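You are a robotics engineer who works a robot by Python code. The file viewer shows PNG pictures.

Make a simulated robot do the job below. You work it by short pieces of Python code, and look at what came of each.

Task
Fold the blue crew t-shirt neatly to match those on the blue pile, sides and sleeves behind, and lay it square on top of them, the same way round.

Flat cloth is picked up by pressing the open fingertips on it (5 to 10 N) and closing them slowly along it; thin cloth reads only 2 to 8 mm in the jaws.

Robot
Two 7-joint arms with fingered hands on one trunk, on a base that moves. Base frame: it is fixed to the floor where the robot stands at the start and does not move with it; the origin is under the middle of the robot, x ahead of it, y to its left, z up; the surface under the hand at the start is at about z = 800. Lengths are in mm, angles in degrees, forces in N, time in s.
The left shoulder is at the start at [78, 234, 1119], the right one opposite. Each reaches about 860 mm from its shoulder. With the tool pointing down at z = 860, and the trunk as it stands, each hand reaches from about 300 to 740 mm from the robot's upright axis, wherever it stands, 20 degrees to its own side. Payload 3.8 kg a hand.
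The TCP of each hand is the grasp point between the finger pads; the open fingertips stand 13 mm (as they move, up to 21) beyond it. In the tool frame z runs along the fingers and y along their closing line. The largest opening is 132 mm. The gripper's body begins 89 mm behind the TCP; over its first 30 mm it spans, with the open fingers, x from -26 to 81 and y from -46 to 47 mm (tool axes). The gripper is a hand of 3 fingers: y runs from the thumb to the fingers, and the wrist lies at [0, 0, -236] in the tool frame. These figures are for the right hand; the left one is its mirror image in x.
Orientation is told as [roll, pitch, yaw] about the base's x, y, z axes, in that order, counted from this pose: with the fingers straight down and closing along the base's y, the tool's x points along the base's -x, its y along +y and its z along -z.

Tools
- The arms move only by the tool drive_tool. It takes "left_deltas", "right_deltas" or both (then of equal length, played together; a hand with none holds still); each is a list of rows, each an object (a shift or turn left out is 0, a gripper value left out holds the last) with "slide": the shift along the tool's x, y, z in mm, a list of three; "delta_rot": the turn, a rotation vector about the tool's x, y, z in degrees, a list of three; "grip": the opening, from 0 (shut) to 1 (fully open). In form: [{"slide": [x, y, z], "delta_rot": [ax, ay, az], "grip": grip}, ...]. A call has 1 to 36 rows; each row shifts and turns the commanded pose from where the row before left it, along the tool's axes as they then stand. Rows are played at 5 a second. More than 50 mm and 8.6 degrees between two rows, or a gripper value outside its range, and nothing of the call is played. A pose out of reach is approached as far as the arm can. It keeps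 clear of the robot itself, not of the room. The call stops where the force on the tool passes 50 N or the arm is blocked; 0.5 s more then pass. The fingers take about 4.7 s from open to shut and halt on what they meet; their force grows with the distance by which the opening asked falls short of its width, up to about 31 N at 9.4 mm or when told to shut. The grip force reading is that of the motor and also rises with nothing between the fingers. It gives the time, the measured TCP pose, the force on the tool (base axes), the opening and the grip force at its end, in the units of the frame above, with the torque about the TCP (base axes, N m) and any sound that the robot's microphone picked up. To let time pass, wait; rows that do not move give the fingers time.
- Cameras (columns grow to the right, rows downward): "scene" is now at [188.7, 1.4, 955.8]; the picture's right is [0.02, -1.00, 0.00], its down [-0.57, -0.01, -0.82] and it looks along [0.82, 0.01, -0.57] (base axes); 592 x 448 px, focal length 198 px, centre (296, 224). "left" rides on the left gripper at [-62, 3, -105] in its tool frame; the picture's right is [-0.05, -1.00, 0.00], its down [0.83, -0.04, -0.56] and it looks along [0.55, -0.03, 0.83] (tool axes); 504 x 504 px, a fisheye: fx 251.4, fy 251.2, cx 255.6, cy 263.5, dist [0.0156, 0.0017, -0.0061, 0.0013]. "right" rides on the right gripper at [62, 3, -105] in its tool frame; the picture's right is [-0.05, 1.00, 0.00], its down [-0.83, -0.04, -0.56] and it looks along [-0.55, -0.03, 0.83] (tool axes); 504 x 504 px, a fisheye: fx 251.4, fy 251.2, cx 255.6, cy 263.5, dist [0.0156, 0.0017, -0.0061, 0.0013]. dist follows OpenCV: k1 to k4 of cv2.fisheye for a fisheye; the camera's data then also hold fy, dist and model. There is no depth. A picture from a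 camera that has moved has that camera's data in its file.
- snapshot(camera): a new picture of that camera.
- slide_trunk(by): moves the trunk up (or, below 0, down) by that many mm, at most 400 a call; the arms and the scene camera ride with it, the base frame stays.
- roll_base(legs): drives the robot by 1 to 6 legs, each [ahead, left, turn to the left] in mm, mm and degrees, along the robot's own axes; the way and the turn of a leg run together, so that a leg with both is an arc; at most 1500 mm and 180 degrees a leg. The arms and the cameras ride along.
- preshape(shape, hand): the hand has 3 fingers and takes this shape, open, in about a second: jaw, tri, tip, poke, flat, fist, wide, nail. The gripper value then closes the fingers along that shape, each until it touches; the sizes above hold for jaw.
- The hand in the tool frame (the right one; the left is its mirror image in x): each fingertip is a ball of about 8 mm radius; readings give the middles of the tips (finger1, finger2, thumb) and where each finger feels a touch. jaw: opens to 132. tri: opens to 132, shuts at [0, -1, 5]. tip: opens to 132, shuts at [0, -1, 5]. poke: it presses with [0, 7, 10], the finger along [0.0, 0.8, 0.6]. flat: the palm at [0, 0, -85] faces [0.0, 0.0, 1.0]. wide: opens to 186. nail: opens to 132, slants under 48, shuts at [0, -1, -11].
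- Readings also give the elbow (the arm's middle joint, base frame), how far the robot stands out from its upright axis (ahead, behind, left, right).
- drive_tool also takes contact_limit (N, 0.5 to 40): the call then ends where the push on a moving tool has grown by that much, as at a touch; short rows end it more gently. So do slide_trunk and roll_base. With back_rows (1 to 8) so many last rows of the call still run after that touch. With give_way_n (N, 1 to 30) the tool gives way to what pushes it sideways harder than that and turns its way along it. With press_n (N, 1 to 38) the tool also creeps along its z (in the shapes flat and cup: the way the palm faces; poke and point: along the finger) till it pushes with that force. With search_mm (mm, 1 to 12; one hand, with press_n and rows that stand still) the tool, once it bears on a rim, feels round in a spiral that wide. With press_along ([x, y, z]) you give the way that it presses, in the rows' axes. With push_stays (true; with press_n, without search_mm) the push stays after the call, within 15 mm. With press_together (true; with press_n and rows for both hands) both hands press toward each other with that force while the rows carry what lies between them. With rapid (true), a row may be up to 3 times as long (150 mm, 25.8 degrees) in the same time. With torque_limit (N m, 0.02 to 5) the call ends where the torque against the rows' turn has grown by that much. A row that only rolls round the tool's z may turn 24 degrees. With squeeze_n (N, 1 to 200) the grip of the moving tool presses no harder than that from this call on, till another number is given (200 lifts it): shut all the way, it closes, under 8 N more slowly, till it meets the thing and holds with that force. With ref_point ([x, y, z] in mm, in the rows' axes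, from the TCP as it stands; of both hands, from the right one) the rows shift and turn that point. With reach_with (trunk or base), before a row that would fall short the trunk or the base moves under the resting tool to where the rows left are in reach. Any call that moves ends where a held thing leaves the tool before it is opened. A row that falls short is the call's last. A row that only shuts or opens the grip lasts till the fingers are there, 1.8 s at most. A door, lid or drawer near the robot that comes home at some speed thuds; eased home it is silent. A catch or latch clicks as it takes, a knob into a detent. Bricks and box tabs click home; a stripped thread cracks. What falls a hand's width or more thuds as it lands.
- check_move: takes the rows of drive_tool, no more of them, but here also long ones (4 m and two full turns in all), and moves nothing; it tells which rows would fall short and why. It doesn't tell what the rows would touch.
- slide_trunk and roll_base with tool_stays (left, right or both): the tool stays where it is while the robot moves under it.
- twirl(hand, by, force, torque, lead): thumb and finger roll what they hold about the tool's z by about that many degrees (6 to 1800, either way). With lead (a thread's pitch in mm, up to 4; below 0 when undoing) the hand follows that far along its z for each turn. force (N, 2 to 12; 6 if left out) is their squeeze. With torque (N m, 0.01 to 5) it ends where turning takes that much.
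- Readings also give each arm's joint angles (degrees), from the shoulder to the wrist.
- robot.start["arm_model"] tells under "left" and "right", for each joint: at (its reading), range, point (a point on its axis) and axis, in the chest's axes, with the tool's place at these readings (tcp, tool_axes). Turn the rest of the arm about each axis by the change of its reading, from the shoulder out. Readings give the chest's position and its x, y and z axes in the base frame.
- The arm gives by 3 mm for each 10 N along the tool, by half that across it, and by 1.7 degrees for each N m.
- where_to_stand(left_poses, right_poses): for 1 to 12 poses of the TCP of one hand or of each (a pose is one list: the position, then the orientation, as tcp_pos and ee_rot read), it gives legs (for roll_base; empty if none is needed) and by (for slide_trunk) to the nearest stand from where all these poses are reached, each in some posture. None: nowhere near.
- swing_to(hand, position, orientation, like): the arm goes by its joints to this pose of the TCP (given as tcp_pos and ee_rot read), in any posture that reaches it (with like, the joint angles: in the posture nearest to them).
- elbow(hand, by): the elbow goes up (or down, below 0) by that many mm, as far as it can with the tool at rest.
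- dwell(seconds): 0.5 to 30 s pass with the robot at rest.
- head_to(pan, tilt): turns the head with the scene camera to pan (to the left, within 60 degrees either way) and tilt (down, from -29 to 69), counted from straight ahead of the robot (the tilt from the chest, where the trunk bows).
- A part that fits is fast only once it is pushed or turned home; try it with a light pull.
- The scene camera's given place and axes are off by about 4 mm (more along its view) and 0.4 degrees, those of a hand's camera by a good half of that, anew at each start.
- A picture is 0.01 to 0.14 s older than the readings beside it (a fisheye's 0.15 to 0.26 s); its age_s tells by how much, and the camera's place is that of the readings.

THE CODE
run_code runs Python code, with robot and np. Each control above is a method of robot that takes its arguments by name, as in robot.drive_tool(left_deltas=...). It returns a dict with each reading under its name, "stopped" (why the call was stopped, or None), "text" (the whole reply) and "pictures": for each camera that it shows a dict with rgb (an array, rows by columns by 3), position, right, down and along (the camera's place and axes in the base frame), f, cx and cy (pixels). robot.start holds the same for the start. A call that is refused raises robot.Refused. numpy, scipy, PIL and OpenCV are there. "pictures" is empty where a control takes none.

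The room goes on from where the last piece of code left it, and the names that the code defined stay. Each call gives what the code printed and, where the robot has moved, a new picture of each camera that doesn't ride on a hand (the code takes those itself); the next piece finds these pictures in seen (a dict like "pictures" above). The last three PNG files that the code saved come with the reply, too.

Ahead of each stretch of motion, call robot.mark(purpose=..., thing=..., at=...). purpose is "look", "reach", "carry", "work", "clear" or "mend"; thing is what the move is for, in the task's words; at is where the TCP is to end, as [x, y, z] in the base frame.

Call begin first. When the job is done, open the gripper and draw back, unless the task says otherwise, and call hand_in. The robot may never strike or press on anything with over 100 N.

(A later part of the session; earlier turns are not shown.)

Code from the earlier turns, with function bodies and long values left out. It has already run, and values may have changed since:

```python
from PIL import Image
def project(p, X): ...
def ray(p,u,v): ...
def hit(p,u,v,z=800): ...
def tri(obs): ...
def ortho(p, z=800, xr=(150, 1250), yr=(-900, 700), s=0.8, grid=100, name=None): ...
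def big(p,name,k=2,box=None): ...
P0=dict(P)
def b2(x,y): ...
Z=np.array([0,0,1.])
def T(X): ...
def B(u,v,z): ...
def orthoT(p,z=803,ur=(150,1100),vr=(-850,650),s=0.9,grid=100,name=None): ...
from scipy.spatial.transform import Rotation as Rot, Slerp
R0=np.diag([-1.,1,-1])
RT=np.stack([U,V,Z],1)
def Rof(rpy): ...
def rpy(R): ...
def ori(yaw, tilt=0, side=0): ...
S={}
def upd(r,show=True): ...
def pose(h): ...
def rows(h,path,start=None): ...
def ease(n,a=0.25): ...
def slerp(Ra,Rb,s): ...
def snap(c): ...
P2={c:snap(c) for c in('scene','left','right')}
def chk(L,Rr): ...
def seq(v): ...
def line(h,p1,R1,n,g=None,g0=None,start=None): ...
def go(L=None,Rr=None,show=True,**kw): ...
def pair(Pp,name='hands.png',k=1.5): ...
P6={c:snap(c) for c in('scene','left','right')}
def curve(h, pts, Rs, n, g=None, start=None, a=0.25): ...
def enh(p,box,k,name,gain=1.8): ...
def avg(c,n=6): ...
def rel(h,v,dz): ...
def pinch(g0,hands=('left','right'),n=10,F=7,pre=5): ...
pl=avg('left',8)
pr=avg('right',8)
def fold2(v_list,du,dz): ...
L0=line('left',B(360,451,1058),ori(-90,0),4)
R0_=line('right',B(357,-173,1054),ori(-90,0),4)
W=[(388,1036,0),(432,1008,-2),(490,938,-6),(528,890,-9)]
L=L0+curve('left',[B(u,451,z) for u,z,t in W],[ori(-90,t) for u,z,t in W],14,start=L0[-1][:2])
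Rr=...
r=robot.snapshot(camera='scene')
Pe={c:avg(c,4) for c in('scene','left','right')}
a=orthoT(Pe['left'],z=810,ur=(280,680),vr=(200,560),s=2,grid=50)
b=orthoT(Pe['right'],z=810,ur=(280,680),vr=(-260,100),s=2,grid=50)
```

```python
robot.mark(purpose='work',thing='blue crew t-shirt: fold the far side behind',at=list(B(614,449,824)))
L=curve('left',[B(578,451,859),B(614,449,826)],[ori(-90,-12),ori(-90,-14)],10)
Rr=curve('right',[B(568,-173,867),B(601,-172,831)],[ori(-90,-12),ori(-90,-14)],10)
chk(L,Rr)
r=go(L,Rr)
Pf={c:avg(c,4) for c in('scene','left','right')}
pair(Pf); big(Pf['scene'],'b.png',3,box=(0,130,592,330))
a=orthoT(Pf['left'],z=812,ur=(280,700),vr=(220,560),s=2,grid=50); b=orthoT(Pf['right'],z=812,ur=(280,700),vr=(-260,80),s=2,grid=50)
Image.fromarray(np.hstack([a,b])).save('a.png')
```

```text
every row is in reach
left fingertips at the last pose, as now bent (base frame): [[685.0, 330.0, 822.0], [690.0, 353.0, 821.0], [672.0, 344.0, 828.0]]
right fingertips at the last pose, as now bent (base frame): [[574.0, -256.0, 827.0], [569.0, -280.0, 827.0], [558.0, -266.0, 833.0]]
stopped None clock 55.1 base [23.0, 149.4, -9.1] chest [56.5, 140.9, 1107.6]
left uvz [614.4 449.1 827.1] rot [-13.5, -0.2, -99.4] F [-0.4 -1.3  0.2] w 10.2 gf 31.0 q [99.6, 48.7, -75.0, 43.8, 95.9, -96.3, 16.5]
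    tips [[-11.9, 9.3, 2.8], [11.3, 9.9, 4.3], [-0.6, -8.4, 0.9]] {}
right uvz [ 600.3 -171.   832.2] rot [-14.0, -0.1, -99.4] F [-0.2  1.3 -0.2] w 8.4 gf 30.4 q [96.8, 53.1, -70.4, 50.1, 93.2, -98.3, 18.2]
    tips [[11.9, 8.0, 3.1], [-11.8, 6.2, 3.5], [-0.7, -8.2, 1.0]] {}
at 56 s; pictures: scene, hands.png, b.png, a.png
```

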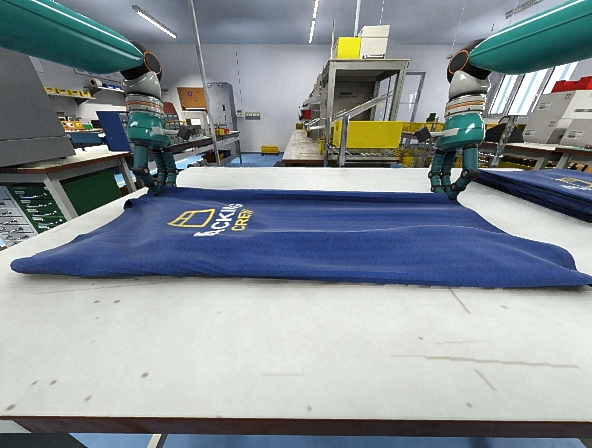

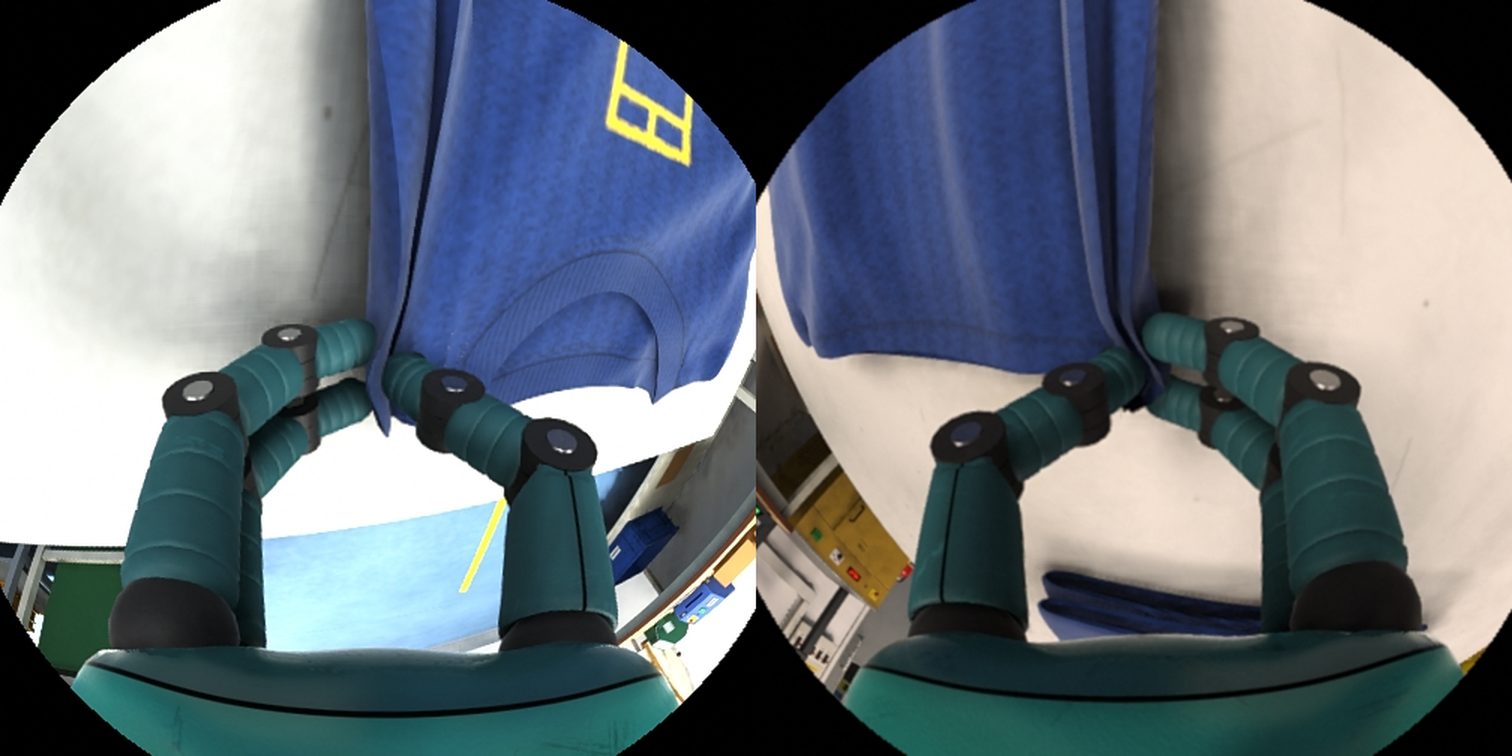

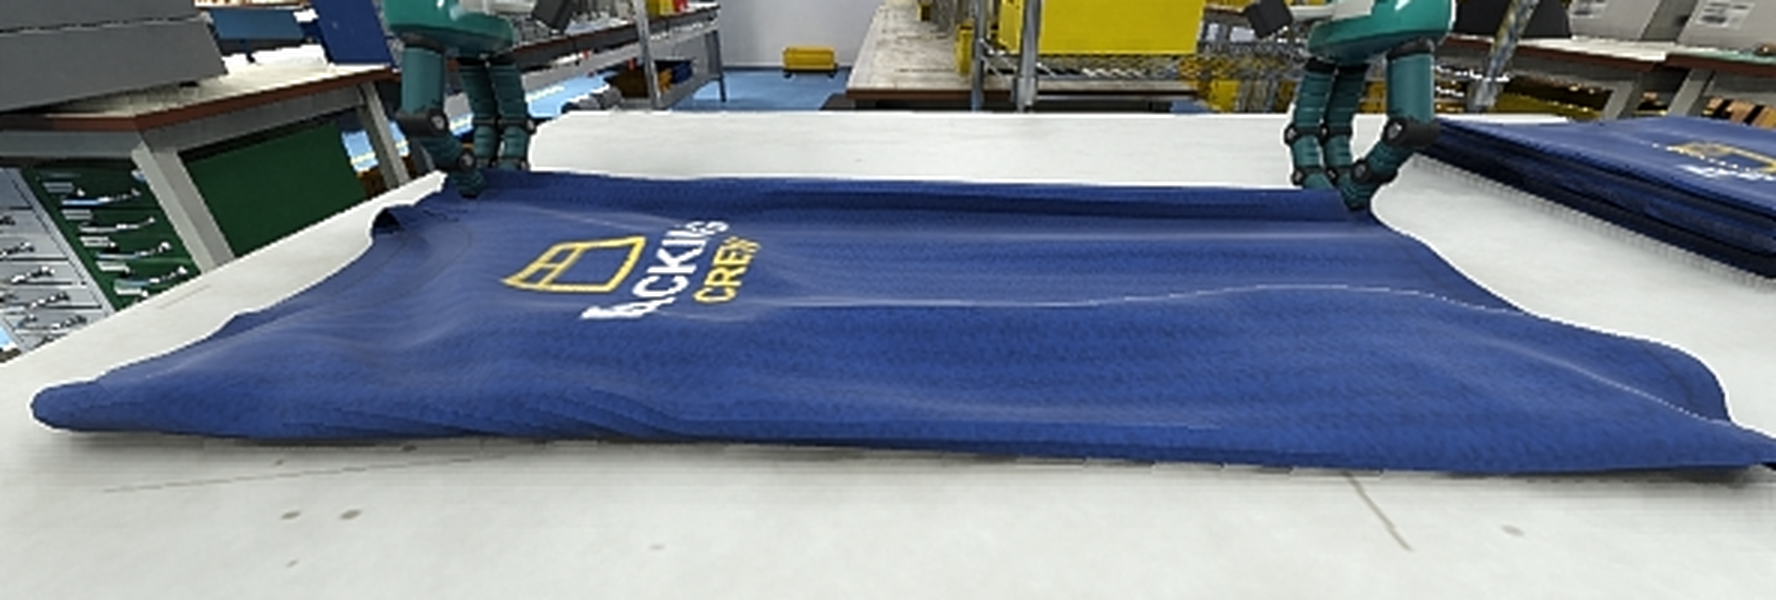

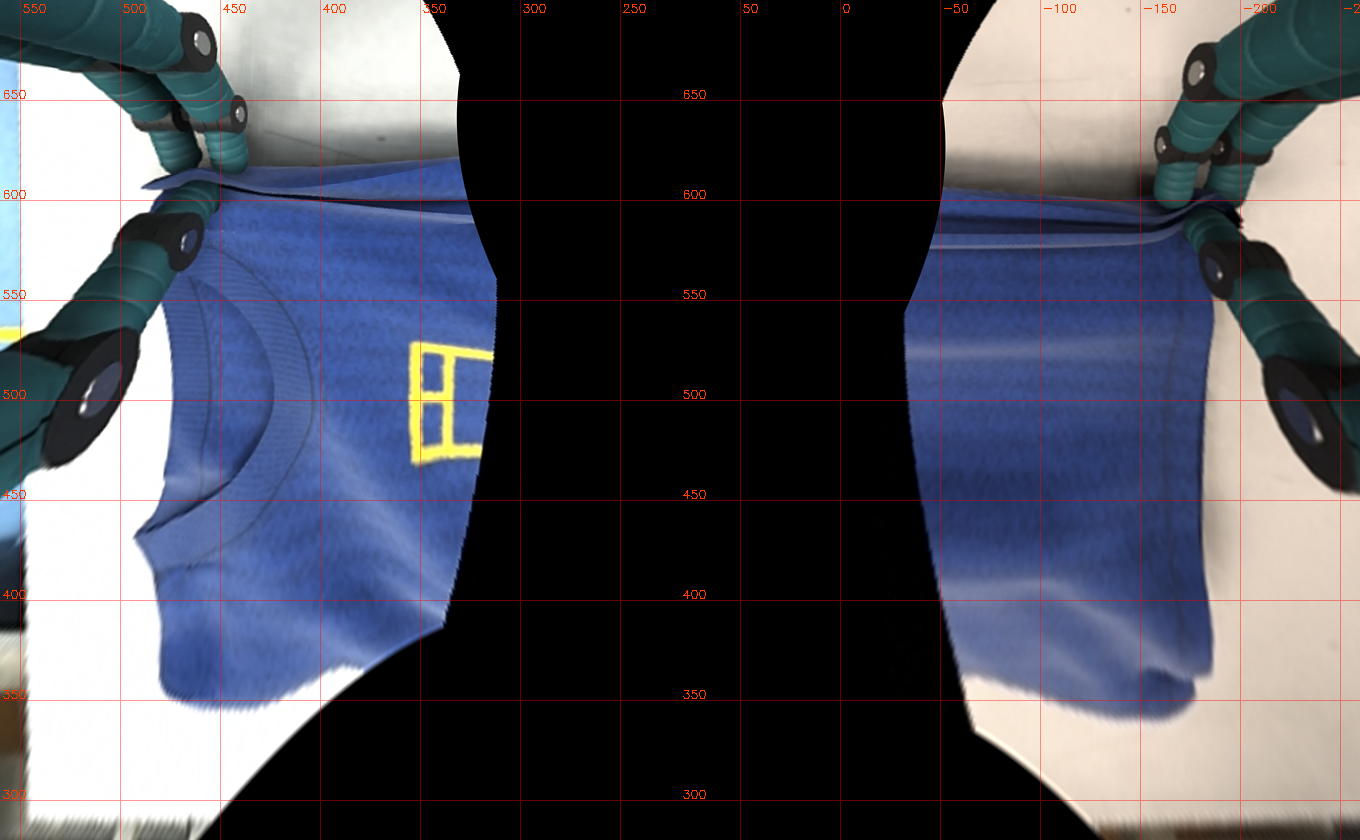

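```python
robot.mark(purpose='clear',thing='blue crew t-shirt',at=list(B(635,444,880)))
def rel2(u,v,z):
    return [(B(u+3,v,z-2),ori(-90,-14),0.0),(B(u+5,v,z-4),ori(-90,-14),0.0),
            (B(u+9,v,z-3),ori(-90,-13),0.13),(B(u+13,v,z-2),ori(-90,-12),0.18),(B(u+17,v,z),ori(-90,-11),0.23),(B(u+21,v,z+2),ori(-90,-10),0.28),
            (B(u+25,v,z+8),ori(-90,-8),0.33),(B(u+27,v,z+22),ori(-90,-6),0.38),(B(u+25,v,z+42),ori(-90,-4),0.42),(B(u+18,v,z+62),ori(-90,-2),0.45)]
L=rel2(614,445,826); Rr=rel2(601,-168,831)
chk(L,Rr)
r=go(L,Rr)
Pg={c:avg(c,4) for c in('scene','left','right')}
pair(Pg); big(Pg['scene'],'b.png',3,box=(0,130,592,330))
a=orthoT(Pg['left'],z=812,ur=(280,700),vr=(220,560),s=2,grid=50); b=orthoT(Pg['right'],z=812,ur=(280,700),vr=(-260,80),s=2,grid=50)
Image.fromarray(np.hstack([a,b])).save('a.png')
```

```text
every row is in reach
left fingertips at the last pose, as now bent (base frame): [[703.0, 322.0, 884.0], [708.0, 346.0, 883.0], [688.0, 337.0, 887.0]]
right fingertips at the last pose, as now bent (base frame): [[593.0, -256.0, 889.0], [588.0, -280.0, 889.0], [576.0, -266.0, 892.0]]
stopped None clock 58.7 base [23.0, 149.4, -9.1] chest [56.5, 140.9, 1107.7]
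left uvz [632.  445.  887.6] rot [-2.2, 0.3, -99.5] F [-0.1  0.1  0.2] w 58.5 gf 0.0 q [103.6, 58.0, -74.3, 60.4, 94.5, -91.0, 25.2]
    tips [[-12.7, 37.5, 5.2], [12.5, 36.8, 5.1], [-0.4, -37.4, 3.9]] {}
right uvz [ 618.5 -168.4  893.4] rot [-2.1, 0.0, -99.5] F [ 0.  -0.1  0.2] w 58.2 gf 0.0 q [100.4, 62.1, -69.2, 65.0, 92.5, -92.9, 25.7]
    tips [[11.9, 38.1, 6.6], [-12.0, 38.3, 5.6], [0.1, -38.0, 4.8]] {}
at 59 s; pictures: scene, hands.png, b.png, a.png
```

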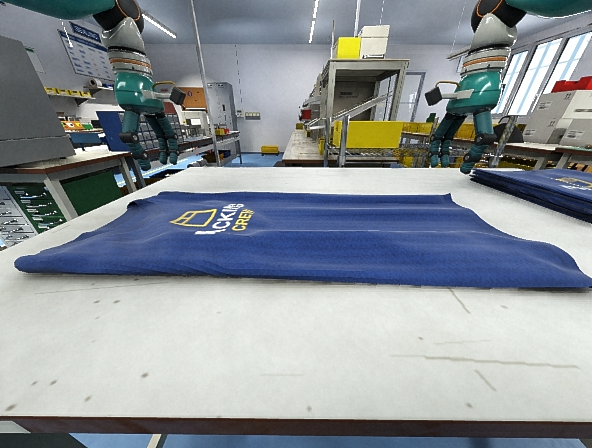

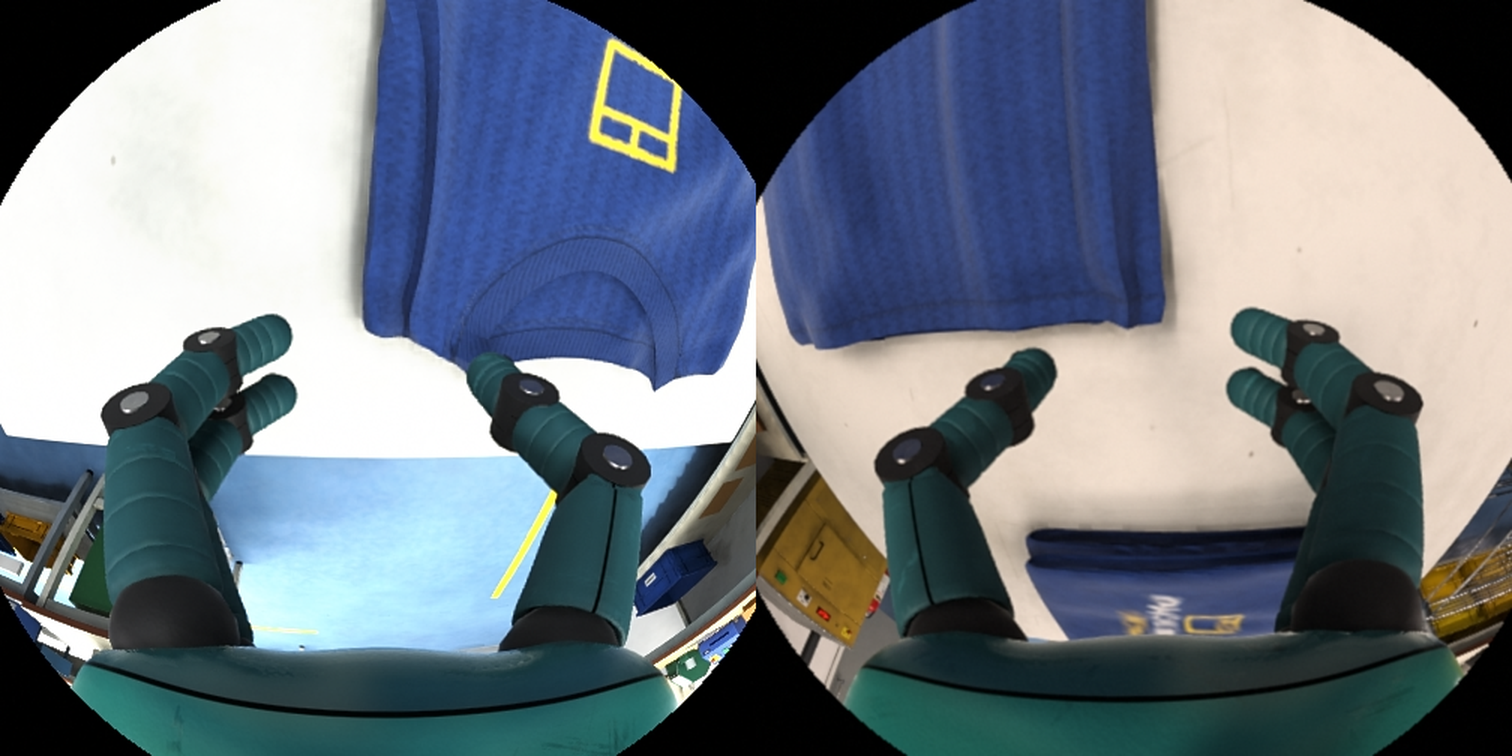

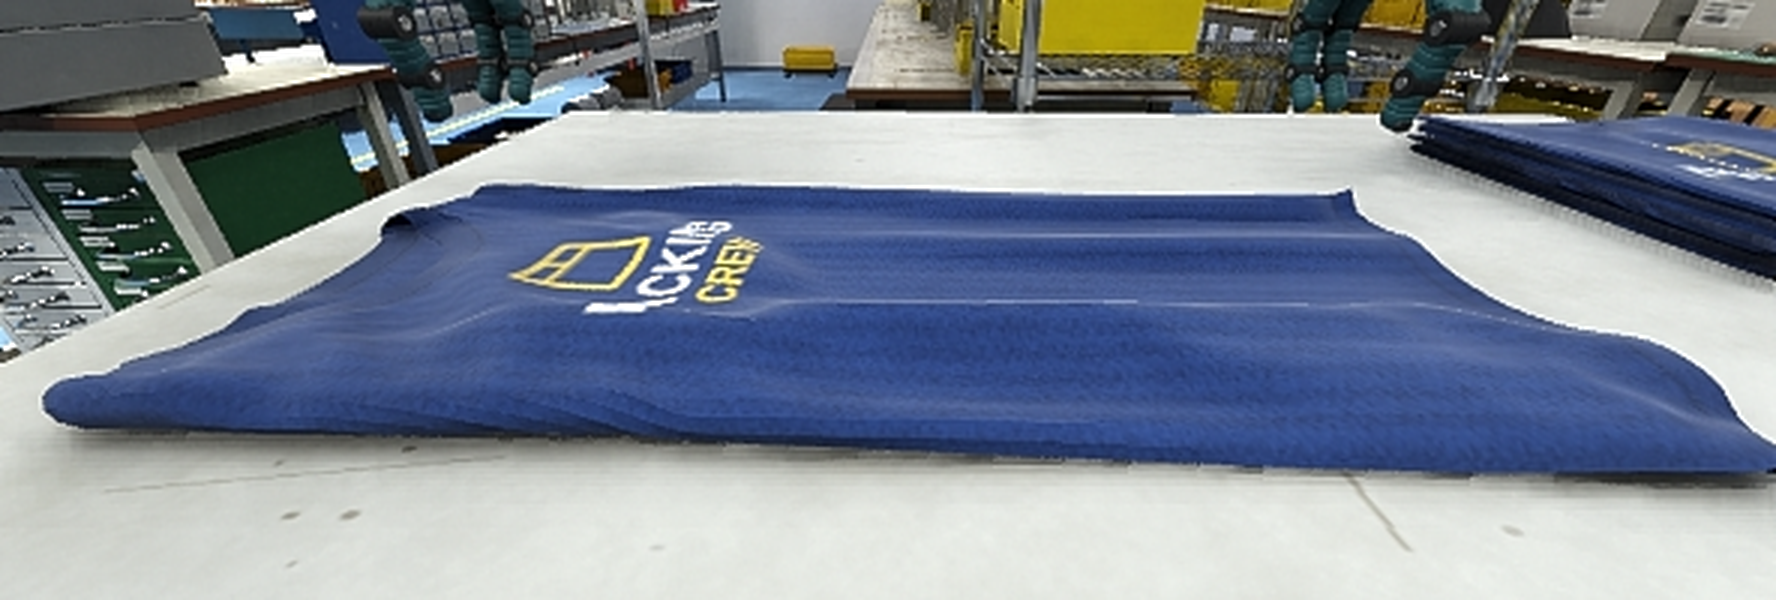

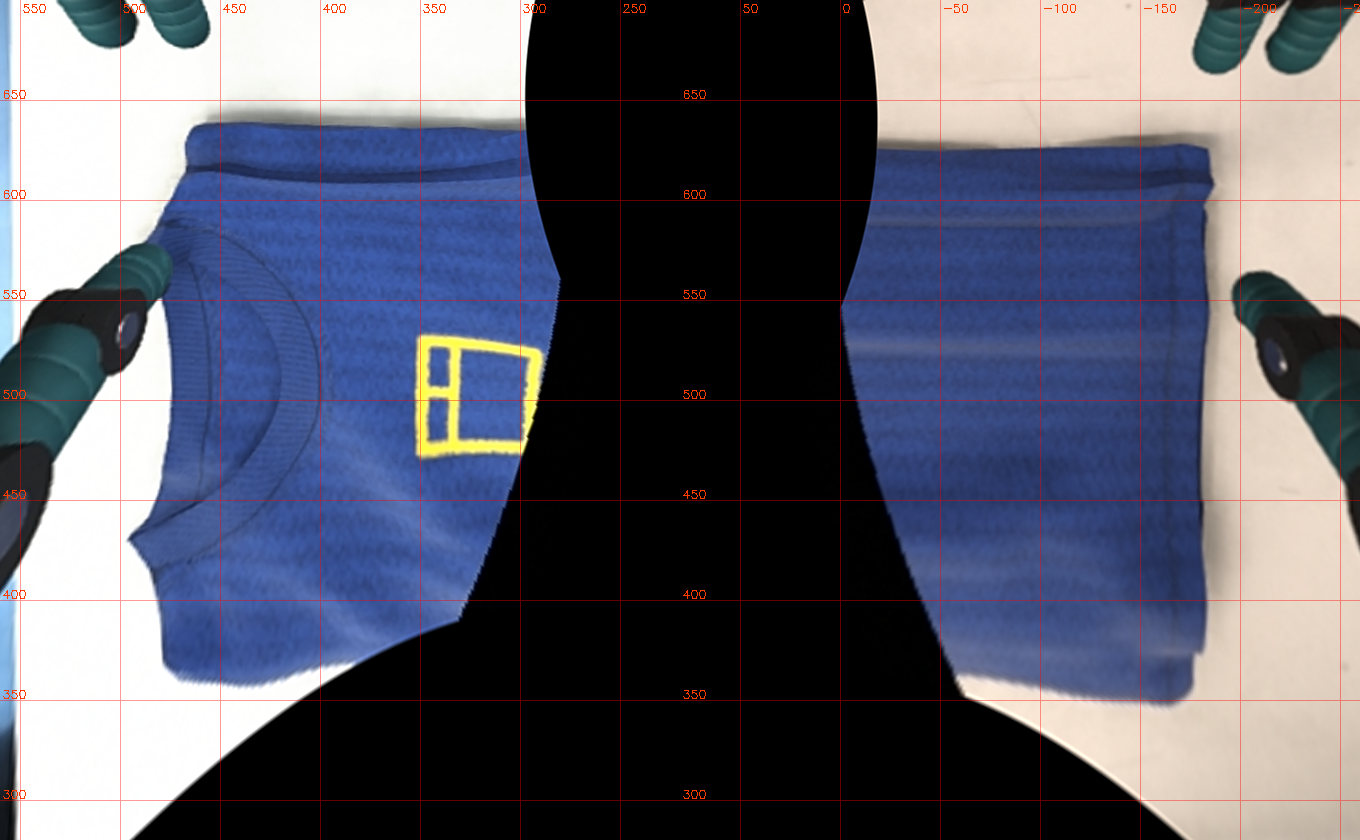

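```python
ims=[orthoT(p,z=829,ur=(450,900),vr=(-720,-350),s=1.5,grid=50) for p in (P0['right'],P2['right'],P6['right'])]
Image.fromarray(np.hstack(ims)).save('a.png')
def duo(c,psi,tilt,half):
    # c: middle (u,v,z); psi: 0 = ridge along u (left hand near), -90 = ridge along v (left hand left); tilt: fingers lean toward the collar side
    Rz=Rot.from_euler('z',psi,degrees=True).as_matrix()
    R=RT@Rz@Rot.from_euler('x',tilt,degrees=True).as_matrix()@R0
    d=RT@Rz@np.array([half,0,0.]); m=B(*c)
    return (m-d,R),(m+d,R)
print(np.allclose(duo((0,0,0),-90,30,90)[0][1],ori(-90,30)))
W=[((492,138,880),0,0),((492,138,818),0,0),((492,138,950),0,5),((492,138,1060),0,12),((492,138,1155),0,20),((500,138,1170),-30,30),((520,145,1180),-60,40),((540,151,1185),-90,50),
   ((700,151,1185),-90,60),((860,151,1170),-90,68),((850,151,1120),-90,68),((700,151,1000),-90,52),((528,151,852),-90,36)]
for half in (97,):
    D=[duo(c,ps,t,half) for c,ps,t in W]
    chk([d[0] for d in D],[d[1] for d in D])
```

```text
True
every row is in reach
left fingertips at the last pose, as now bent (base frame): [[593.0, 141.0, 871.0], [596.0, 165.0, 870.0], [533.0, 163.0, 827.0]]
right fingertips at the last pose, as now bent (base frame): [[566.0, -26.0, 869.0], [561.0, -50.0, 869.0], [503.0, -28.0, 825.0]]
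at 59 s; pictures: scene, a.png
```

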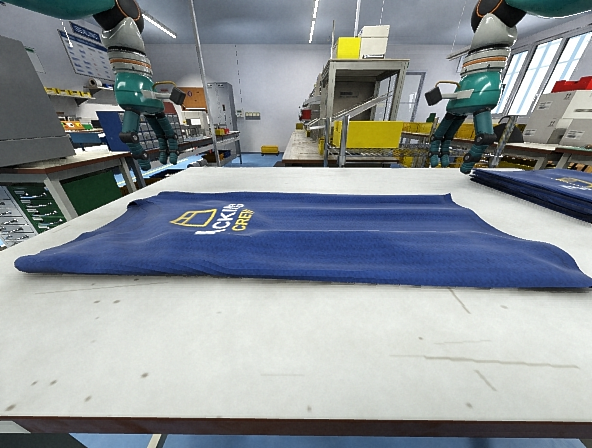

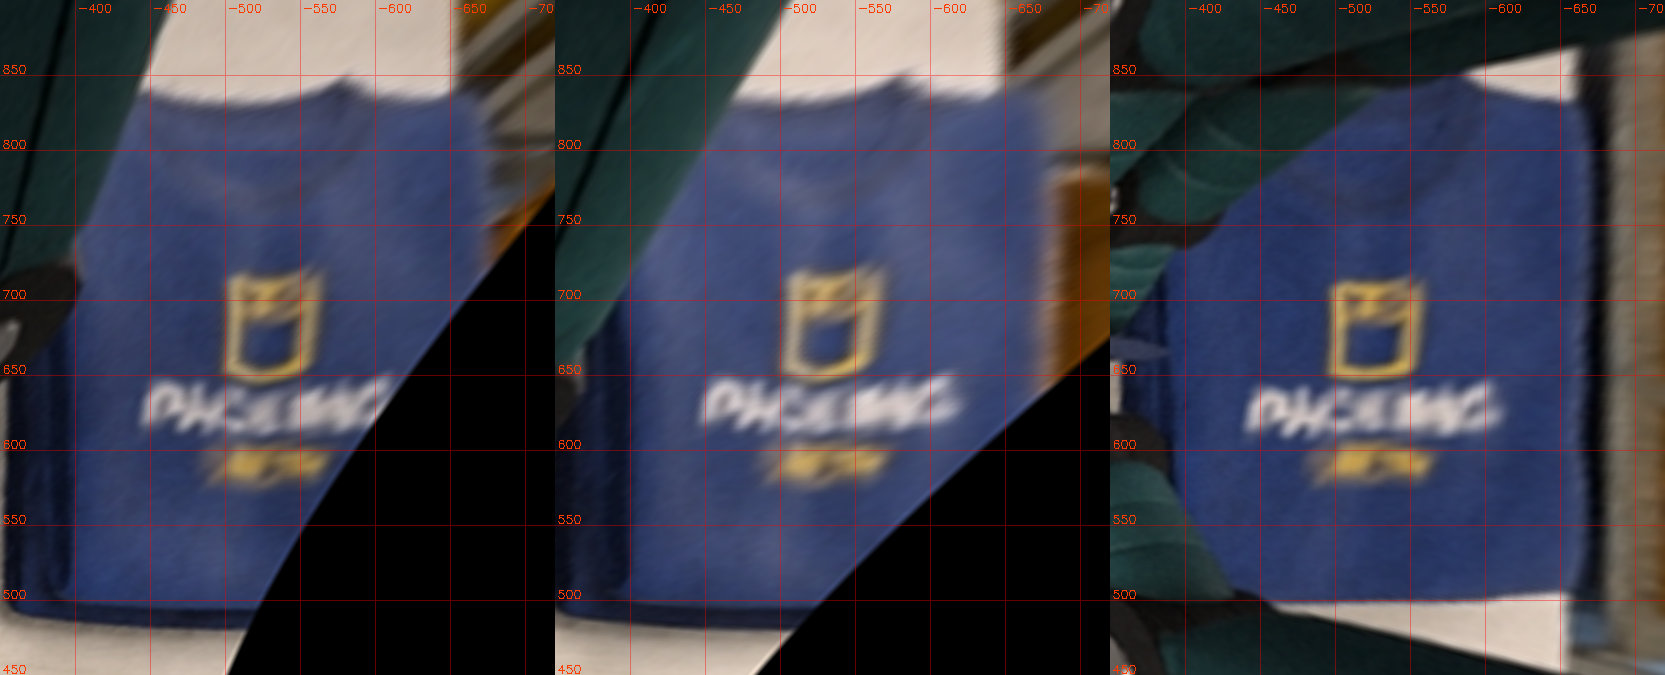

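```python
HALF=93
(lp,lR),(rp,rR)=duo((491,135,868),0,0,HALF)
L=curve('left',[B(490,300,905),lp],[ori(-45),lR],18,0.5)
Rr=curve('right',[B(600,-20,900),rp],[ori(-45),rR],18,0.5)
D=[duo(c,ps,t,HALF) for c,ps,t in W[1:]]
chk(L+[d[0] for d in D],Rr+[d[1] for d in D])
robot.mark(purpose='reach',thing='blue crew t-shirt: cross fold line',at=list(B(398,135,818)))
r=go(L,Rr)
Ph={c:avg(c,4) for c in('scene','left','right')}
pair(Ph)
a=orthoT(Ph['left'],z=815,ur=(280,700),vr=(-50,320),s=2,grid=50); b=orthoT(Ph['right'],z=815,ur=(280,700),vr=(-50,320),s=2,grid=50)
Image.fromarray(np.hstack([a,b])).save('a.png')
```

```text
every row is in reach
left fingertips at the last pose, as now bent (base frame): [[592.0, 137.0, 871.0], [595.0, 161.0, 870.0], [533.0, 159.0, 827.0]]
right fingertips at the last pose, as now bent (base frame): [[566.0, -23.0, 869.0], [562.0, -46.0, 869.0], [503.0, -24.0, 825.0]]
stopped None clock 63.3 base [23.0, 149.4, -9.1] chest [56.5, 140.7, 1106.5]
left uvz [397.8 135.  869.1] rot [0.1, 0.1, -9.3] F [-0.   0.3  0. ] w 65.7 gf 0.1 q [149.1, 30.6, -122.8, 109.5, 123.4, -44.8, 172.2]
    tips [[-11.4, 40.9, 5.1], [13.0, 42.2, 4.8], [-1.2, -41.8, 3.8]] {}
right uvz [583.5 135.2 868.3] rot [-0.1, 0.1, -9.2] F [-0.1 -0.   0.1] w 65.4 gf 0.0 q [108.2, 31.1, -72.6, 66.4, 88.3, -90.1, -31.8]
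    tips [[12.0, 39.8, 5.7], [-12.1, 41.1, 4.3], [0.1, -42.0, 5.5]] {}
at 63 s; pictures: scene, hands.png, a.png
```

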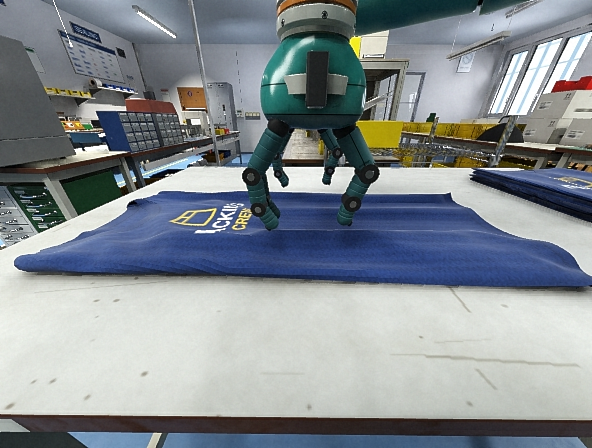

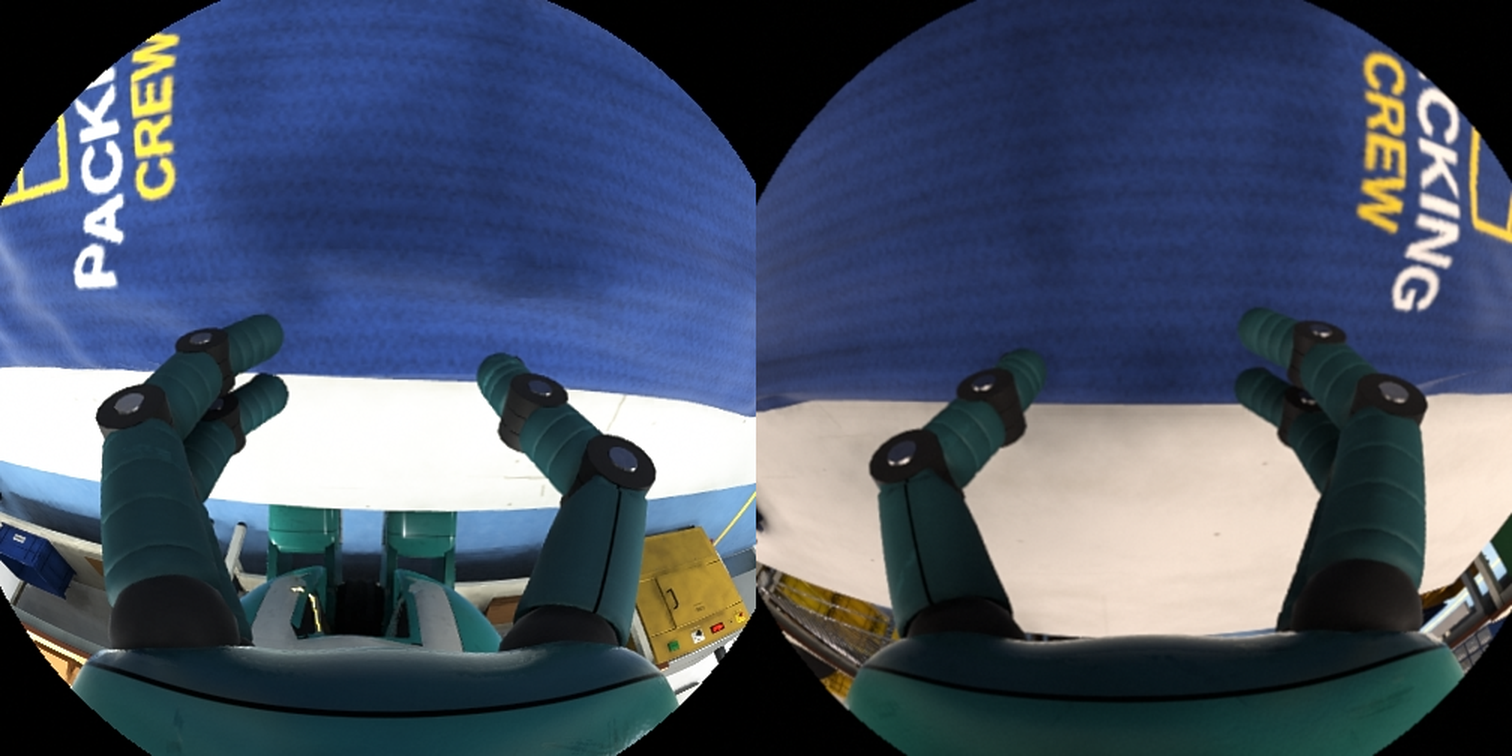

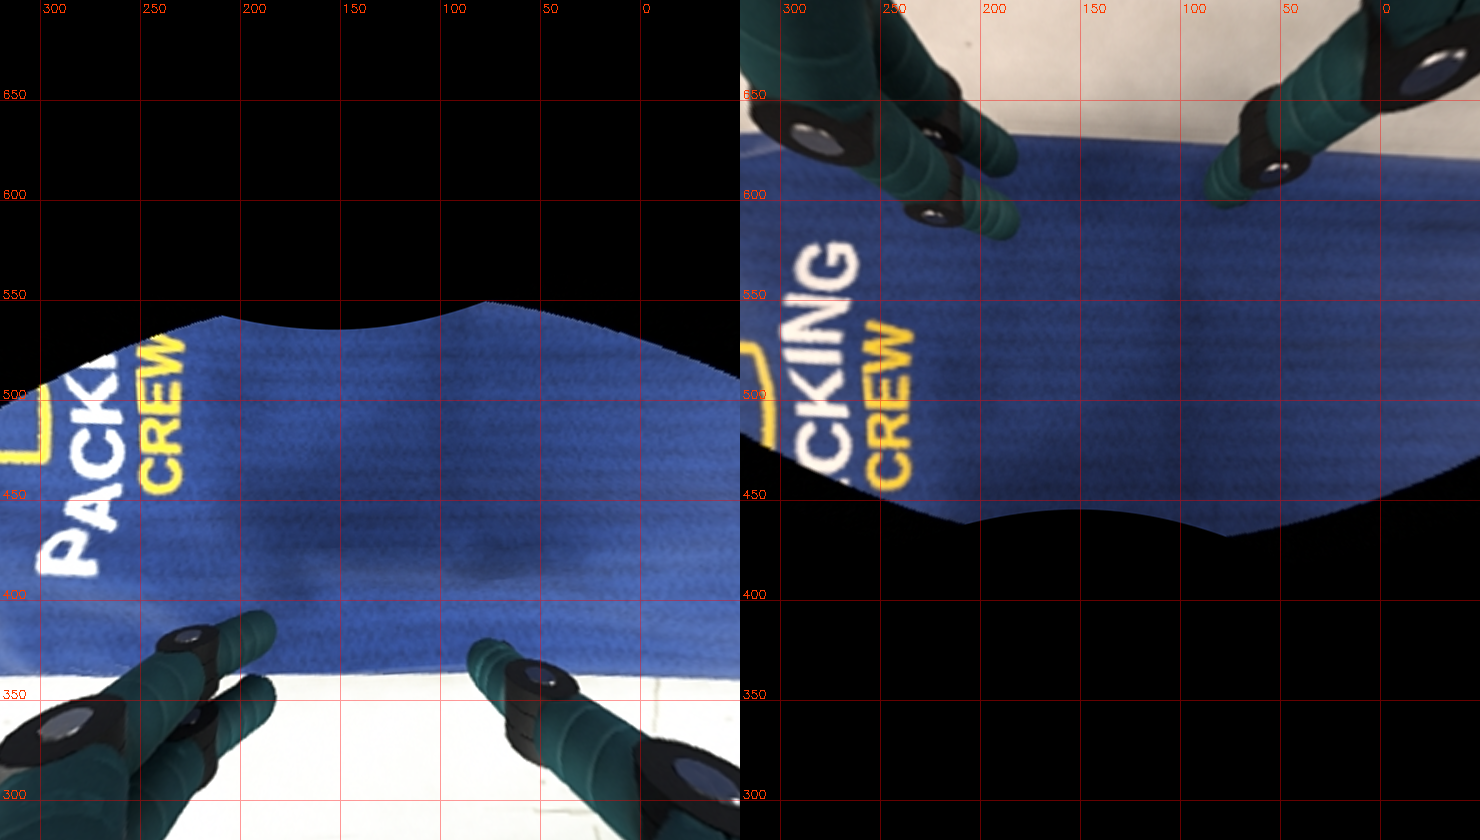

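```python
(lp,lR),(rp,rR)=duo((495,137,826),0,0,HALF)
r=go(line('left',lp,lR,5),line('right',rp+Z*4,rR,5))
robot.mark(purpose='work',thing='blue crew t-shirt: pinch the cross fold line',at=list(B(402,137,818)))
r=pinch(0.5,F=8.5,n=11)
Pi={c:avg(c,3) for c in('scene','left','right')}
pair(Pi); big(Pi['scene'],'b.png',3,box=(0,130,592,330))
```

```text
stopped None clock 64.7 base [23.0, 149.4, -9.1] chest [56.7, 140.9, 1106.8]
left uvz [402.2 137.  826.2] rot [-0.4, 0.1, -9.4] F [-0.2 -0.   0. ] w 65.7 gf 0.0 q [146.7, 26.1, -127.9, 108.2, 122.1, -37.7, 172.4]
    tips [[-11.4, 40.9, 5.1], [13.0, 42.2, 4.8], [-1.2, -41.8, 3.8]] {}
right uvz [587.9 137.  829.3] rot [0.0, 0.2, -9.3] F [0.  0.4 0.1] w 65.4 gf 0.0 q [105.3, 29.0, -74.0, 63.6, 86.2, -86.8, -33.2]
    tips [[12.0, 39.8, 5.7], [-12.1, 41.1, 4.3], [0.1, -42.0, 5.5]] {}
stopped None clock 71.4 base [23.0, 149.4, -9.1] chest [56.1, 141.2, 1106.8]
left uvz [401.8 137.4 815.5] rot [-0.4, -0.1, -9.3] F [0.3 1.7 8.3] w 14.4 gf 31.0 q [145.7, 25.0, -128.6, 107.9, 120.8, -36.4, 173.5]
    tips [[-12.0, 10.7, 2.3], [12.2, 10.5, 2.6], [0.0, -10.2, 1.0]] {}
right uvz [588.6 138.2 822. ] rot [0.3, -0.3, -9.2] F [0.  0.4 7.5] w 13.5 gf 31.2 q [104.4, 28.7, -73.8, 63.4, 85.2, -85.9, -33.3]
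    tips [[12.3, 12.8, 3.6], [-11.8, 10.9, 3.5], [0.5, -9.9, 1.8]] {}
at 71 s; pictures: scene, hands.png, b.png
```

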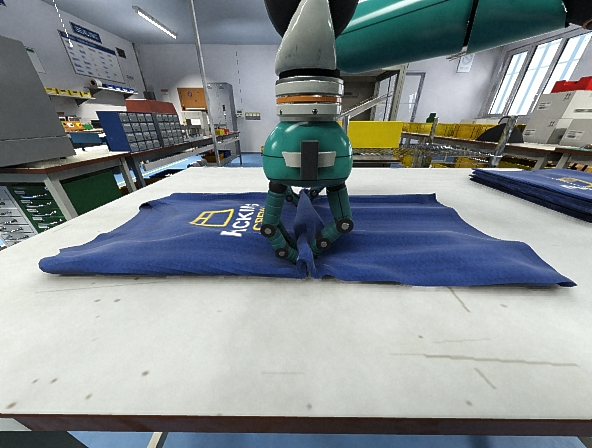

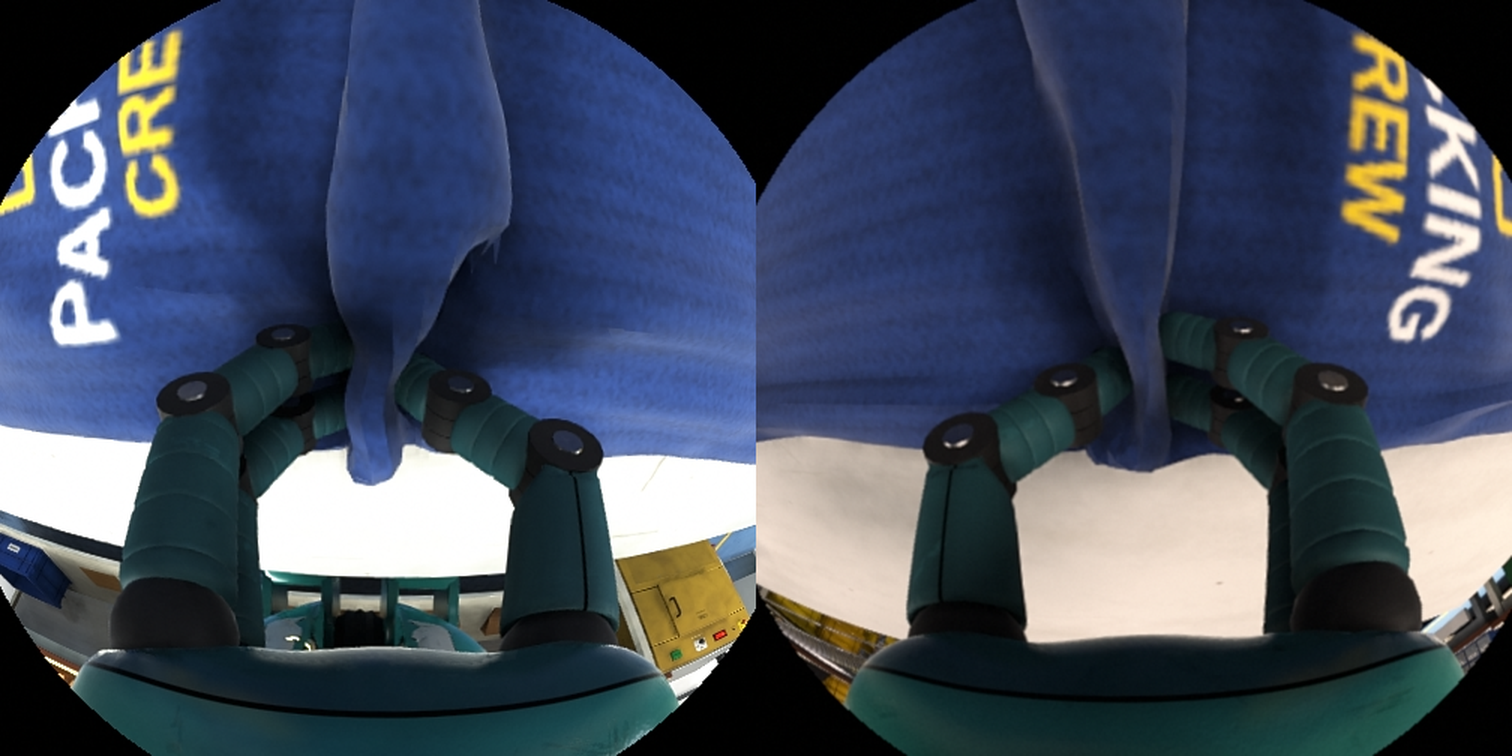

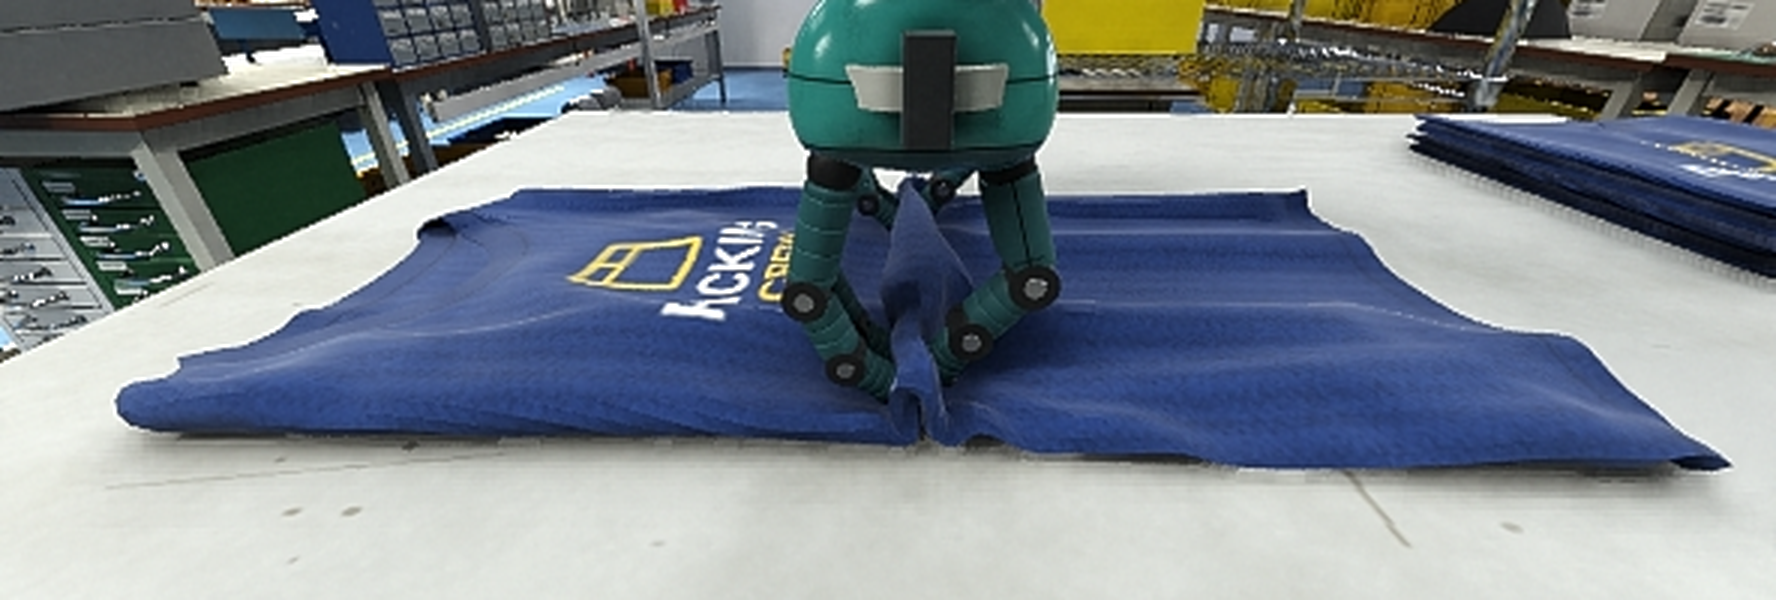

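```python
robot.mark(purpose='work',thing='blue crew t-shirt: fold in half',at=list(B(400,137,1155)))
def duopath(Wp,n,a=0.25,dzr=5.5):
    D=[duo(c,ps,t,hf) for c,ps,t,hf in Wp]
    return D
def duocurve(w0,Wp,n,g=None,dzr=5.5,a=0.25):
    from scipy.interpolate import PchipInterpolator
    A=np.array([list(c)+[ps,t,hf] for c,ps,t,hf in [w0]+Wp],float)
    d=np.diff(A,axis=0); ds=np.sqrt((d[:,:3]**2).sum(1)+(2.2*d[:,3])**2+(2.0*d[:,4])**2)
    s=np.r_[0,np.cumsum(ds)]; s/=s[-1]; f=PchipInterpolator(s,A); L=[];Rr=[]
    for e in ease(n,a):
        x=f(min(e,1)); (lp,lR),(rp,rR)=duo(x[:3],x[3],x[4],x[5]); L.append((lp,lR,g)); Rr.append((rp+Z*dzr,rR,g))
    return L,Rr
w0=((495,137.5,816),0,0,93.3)
Wp=[((495,137.5,900),0,0,95),((495,137.5,1040),0,6,95.5),((495,137.5,1160),0,18,95.5)]
L,Rr=duocurve(w0,Wp,20)
chk(L,Rr)
r=go(L,Rr); w0=Wp[-1]
Pj={c:avg(c,3) for c in('scene','left','right')}
pair(Pj); enh(Pj['scene'],(180,0,420,280),4,'a.png',1.8)
```

```text
every row is in reach
left fingertips at the last pose, as now bent (base frame): [[431.0, 78.0, 1158.0], [407.0, 82.0, 1158.0], [416.0, 59.0, 1153.0]]
right fingertips at the last pose, as now bent (base frame): [[596.0, 54.0, 1161.0], [619.0, 49.0, 1160.0], [604.0, 30.0, 1156.0]]
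stopped None clock 75.9 base [23.0, 149.4, -9.1] chest [57.0, 140.7, 1106.7]
left uvz [ 400.6  135.9 1157.1] rot [18.1, 0.2, -9.8] F [-0.   0.2  0. ] w 12.3 gf 30.8 q [163.9, 30.9, -103.9, 77.5, 138.1, -103.4, 158.4]
    tips [[-11.8, 10.6, 4.2], [12.4, 10.6, 3.9], [0.0, -10.2, 1.0]] {}
right uvz [ 590.7  138.  1161.1] rot [17.8, 0.2, -9.7] F [-0.   0.1 -0.8] w 12.9 gf 30.9 q [129.7, 33.9, -55.0, 44.9, 101.1, -107.3, -41.6]
    tips [[12.3, 12.8, 3.6], [-12.2, 12.2, 4.1], [-0.7, -7.9, 1.3]] {}
at 76 s; pictures: scene, hands.png, a.png
```

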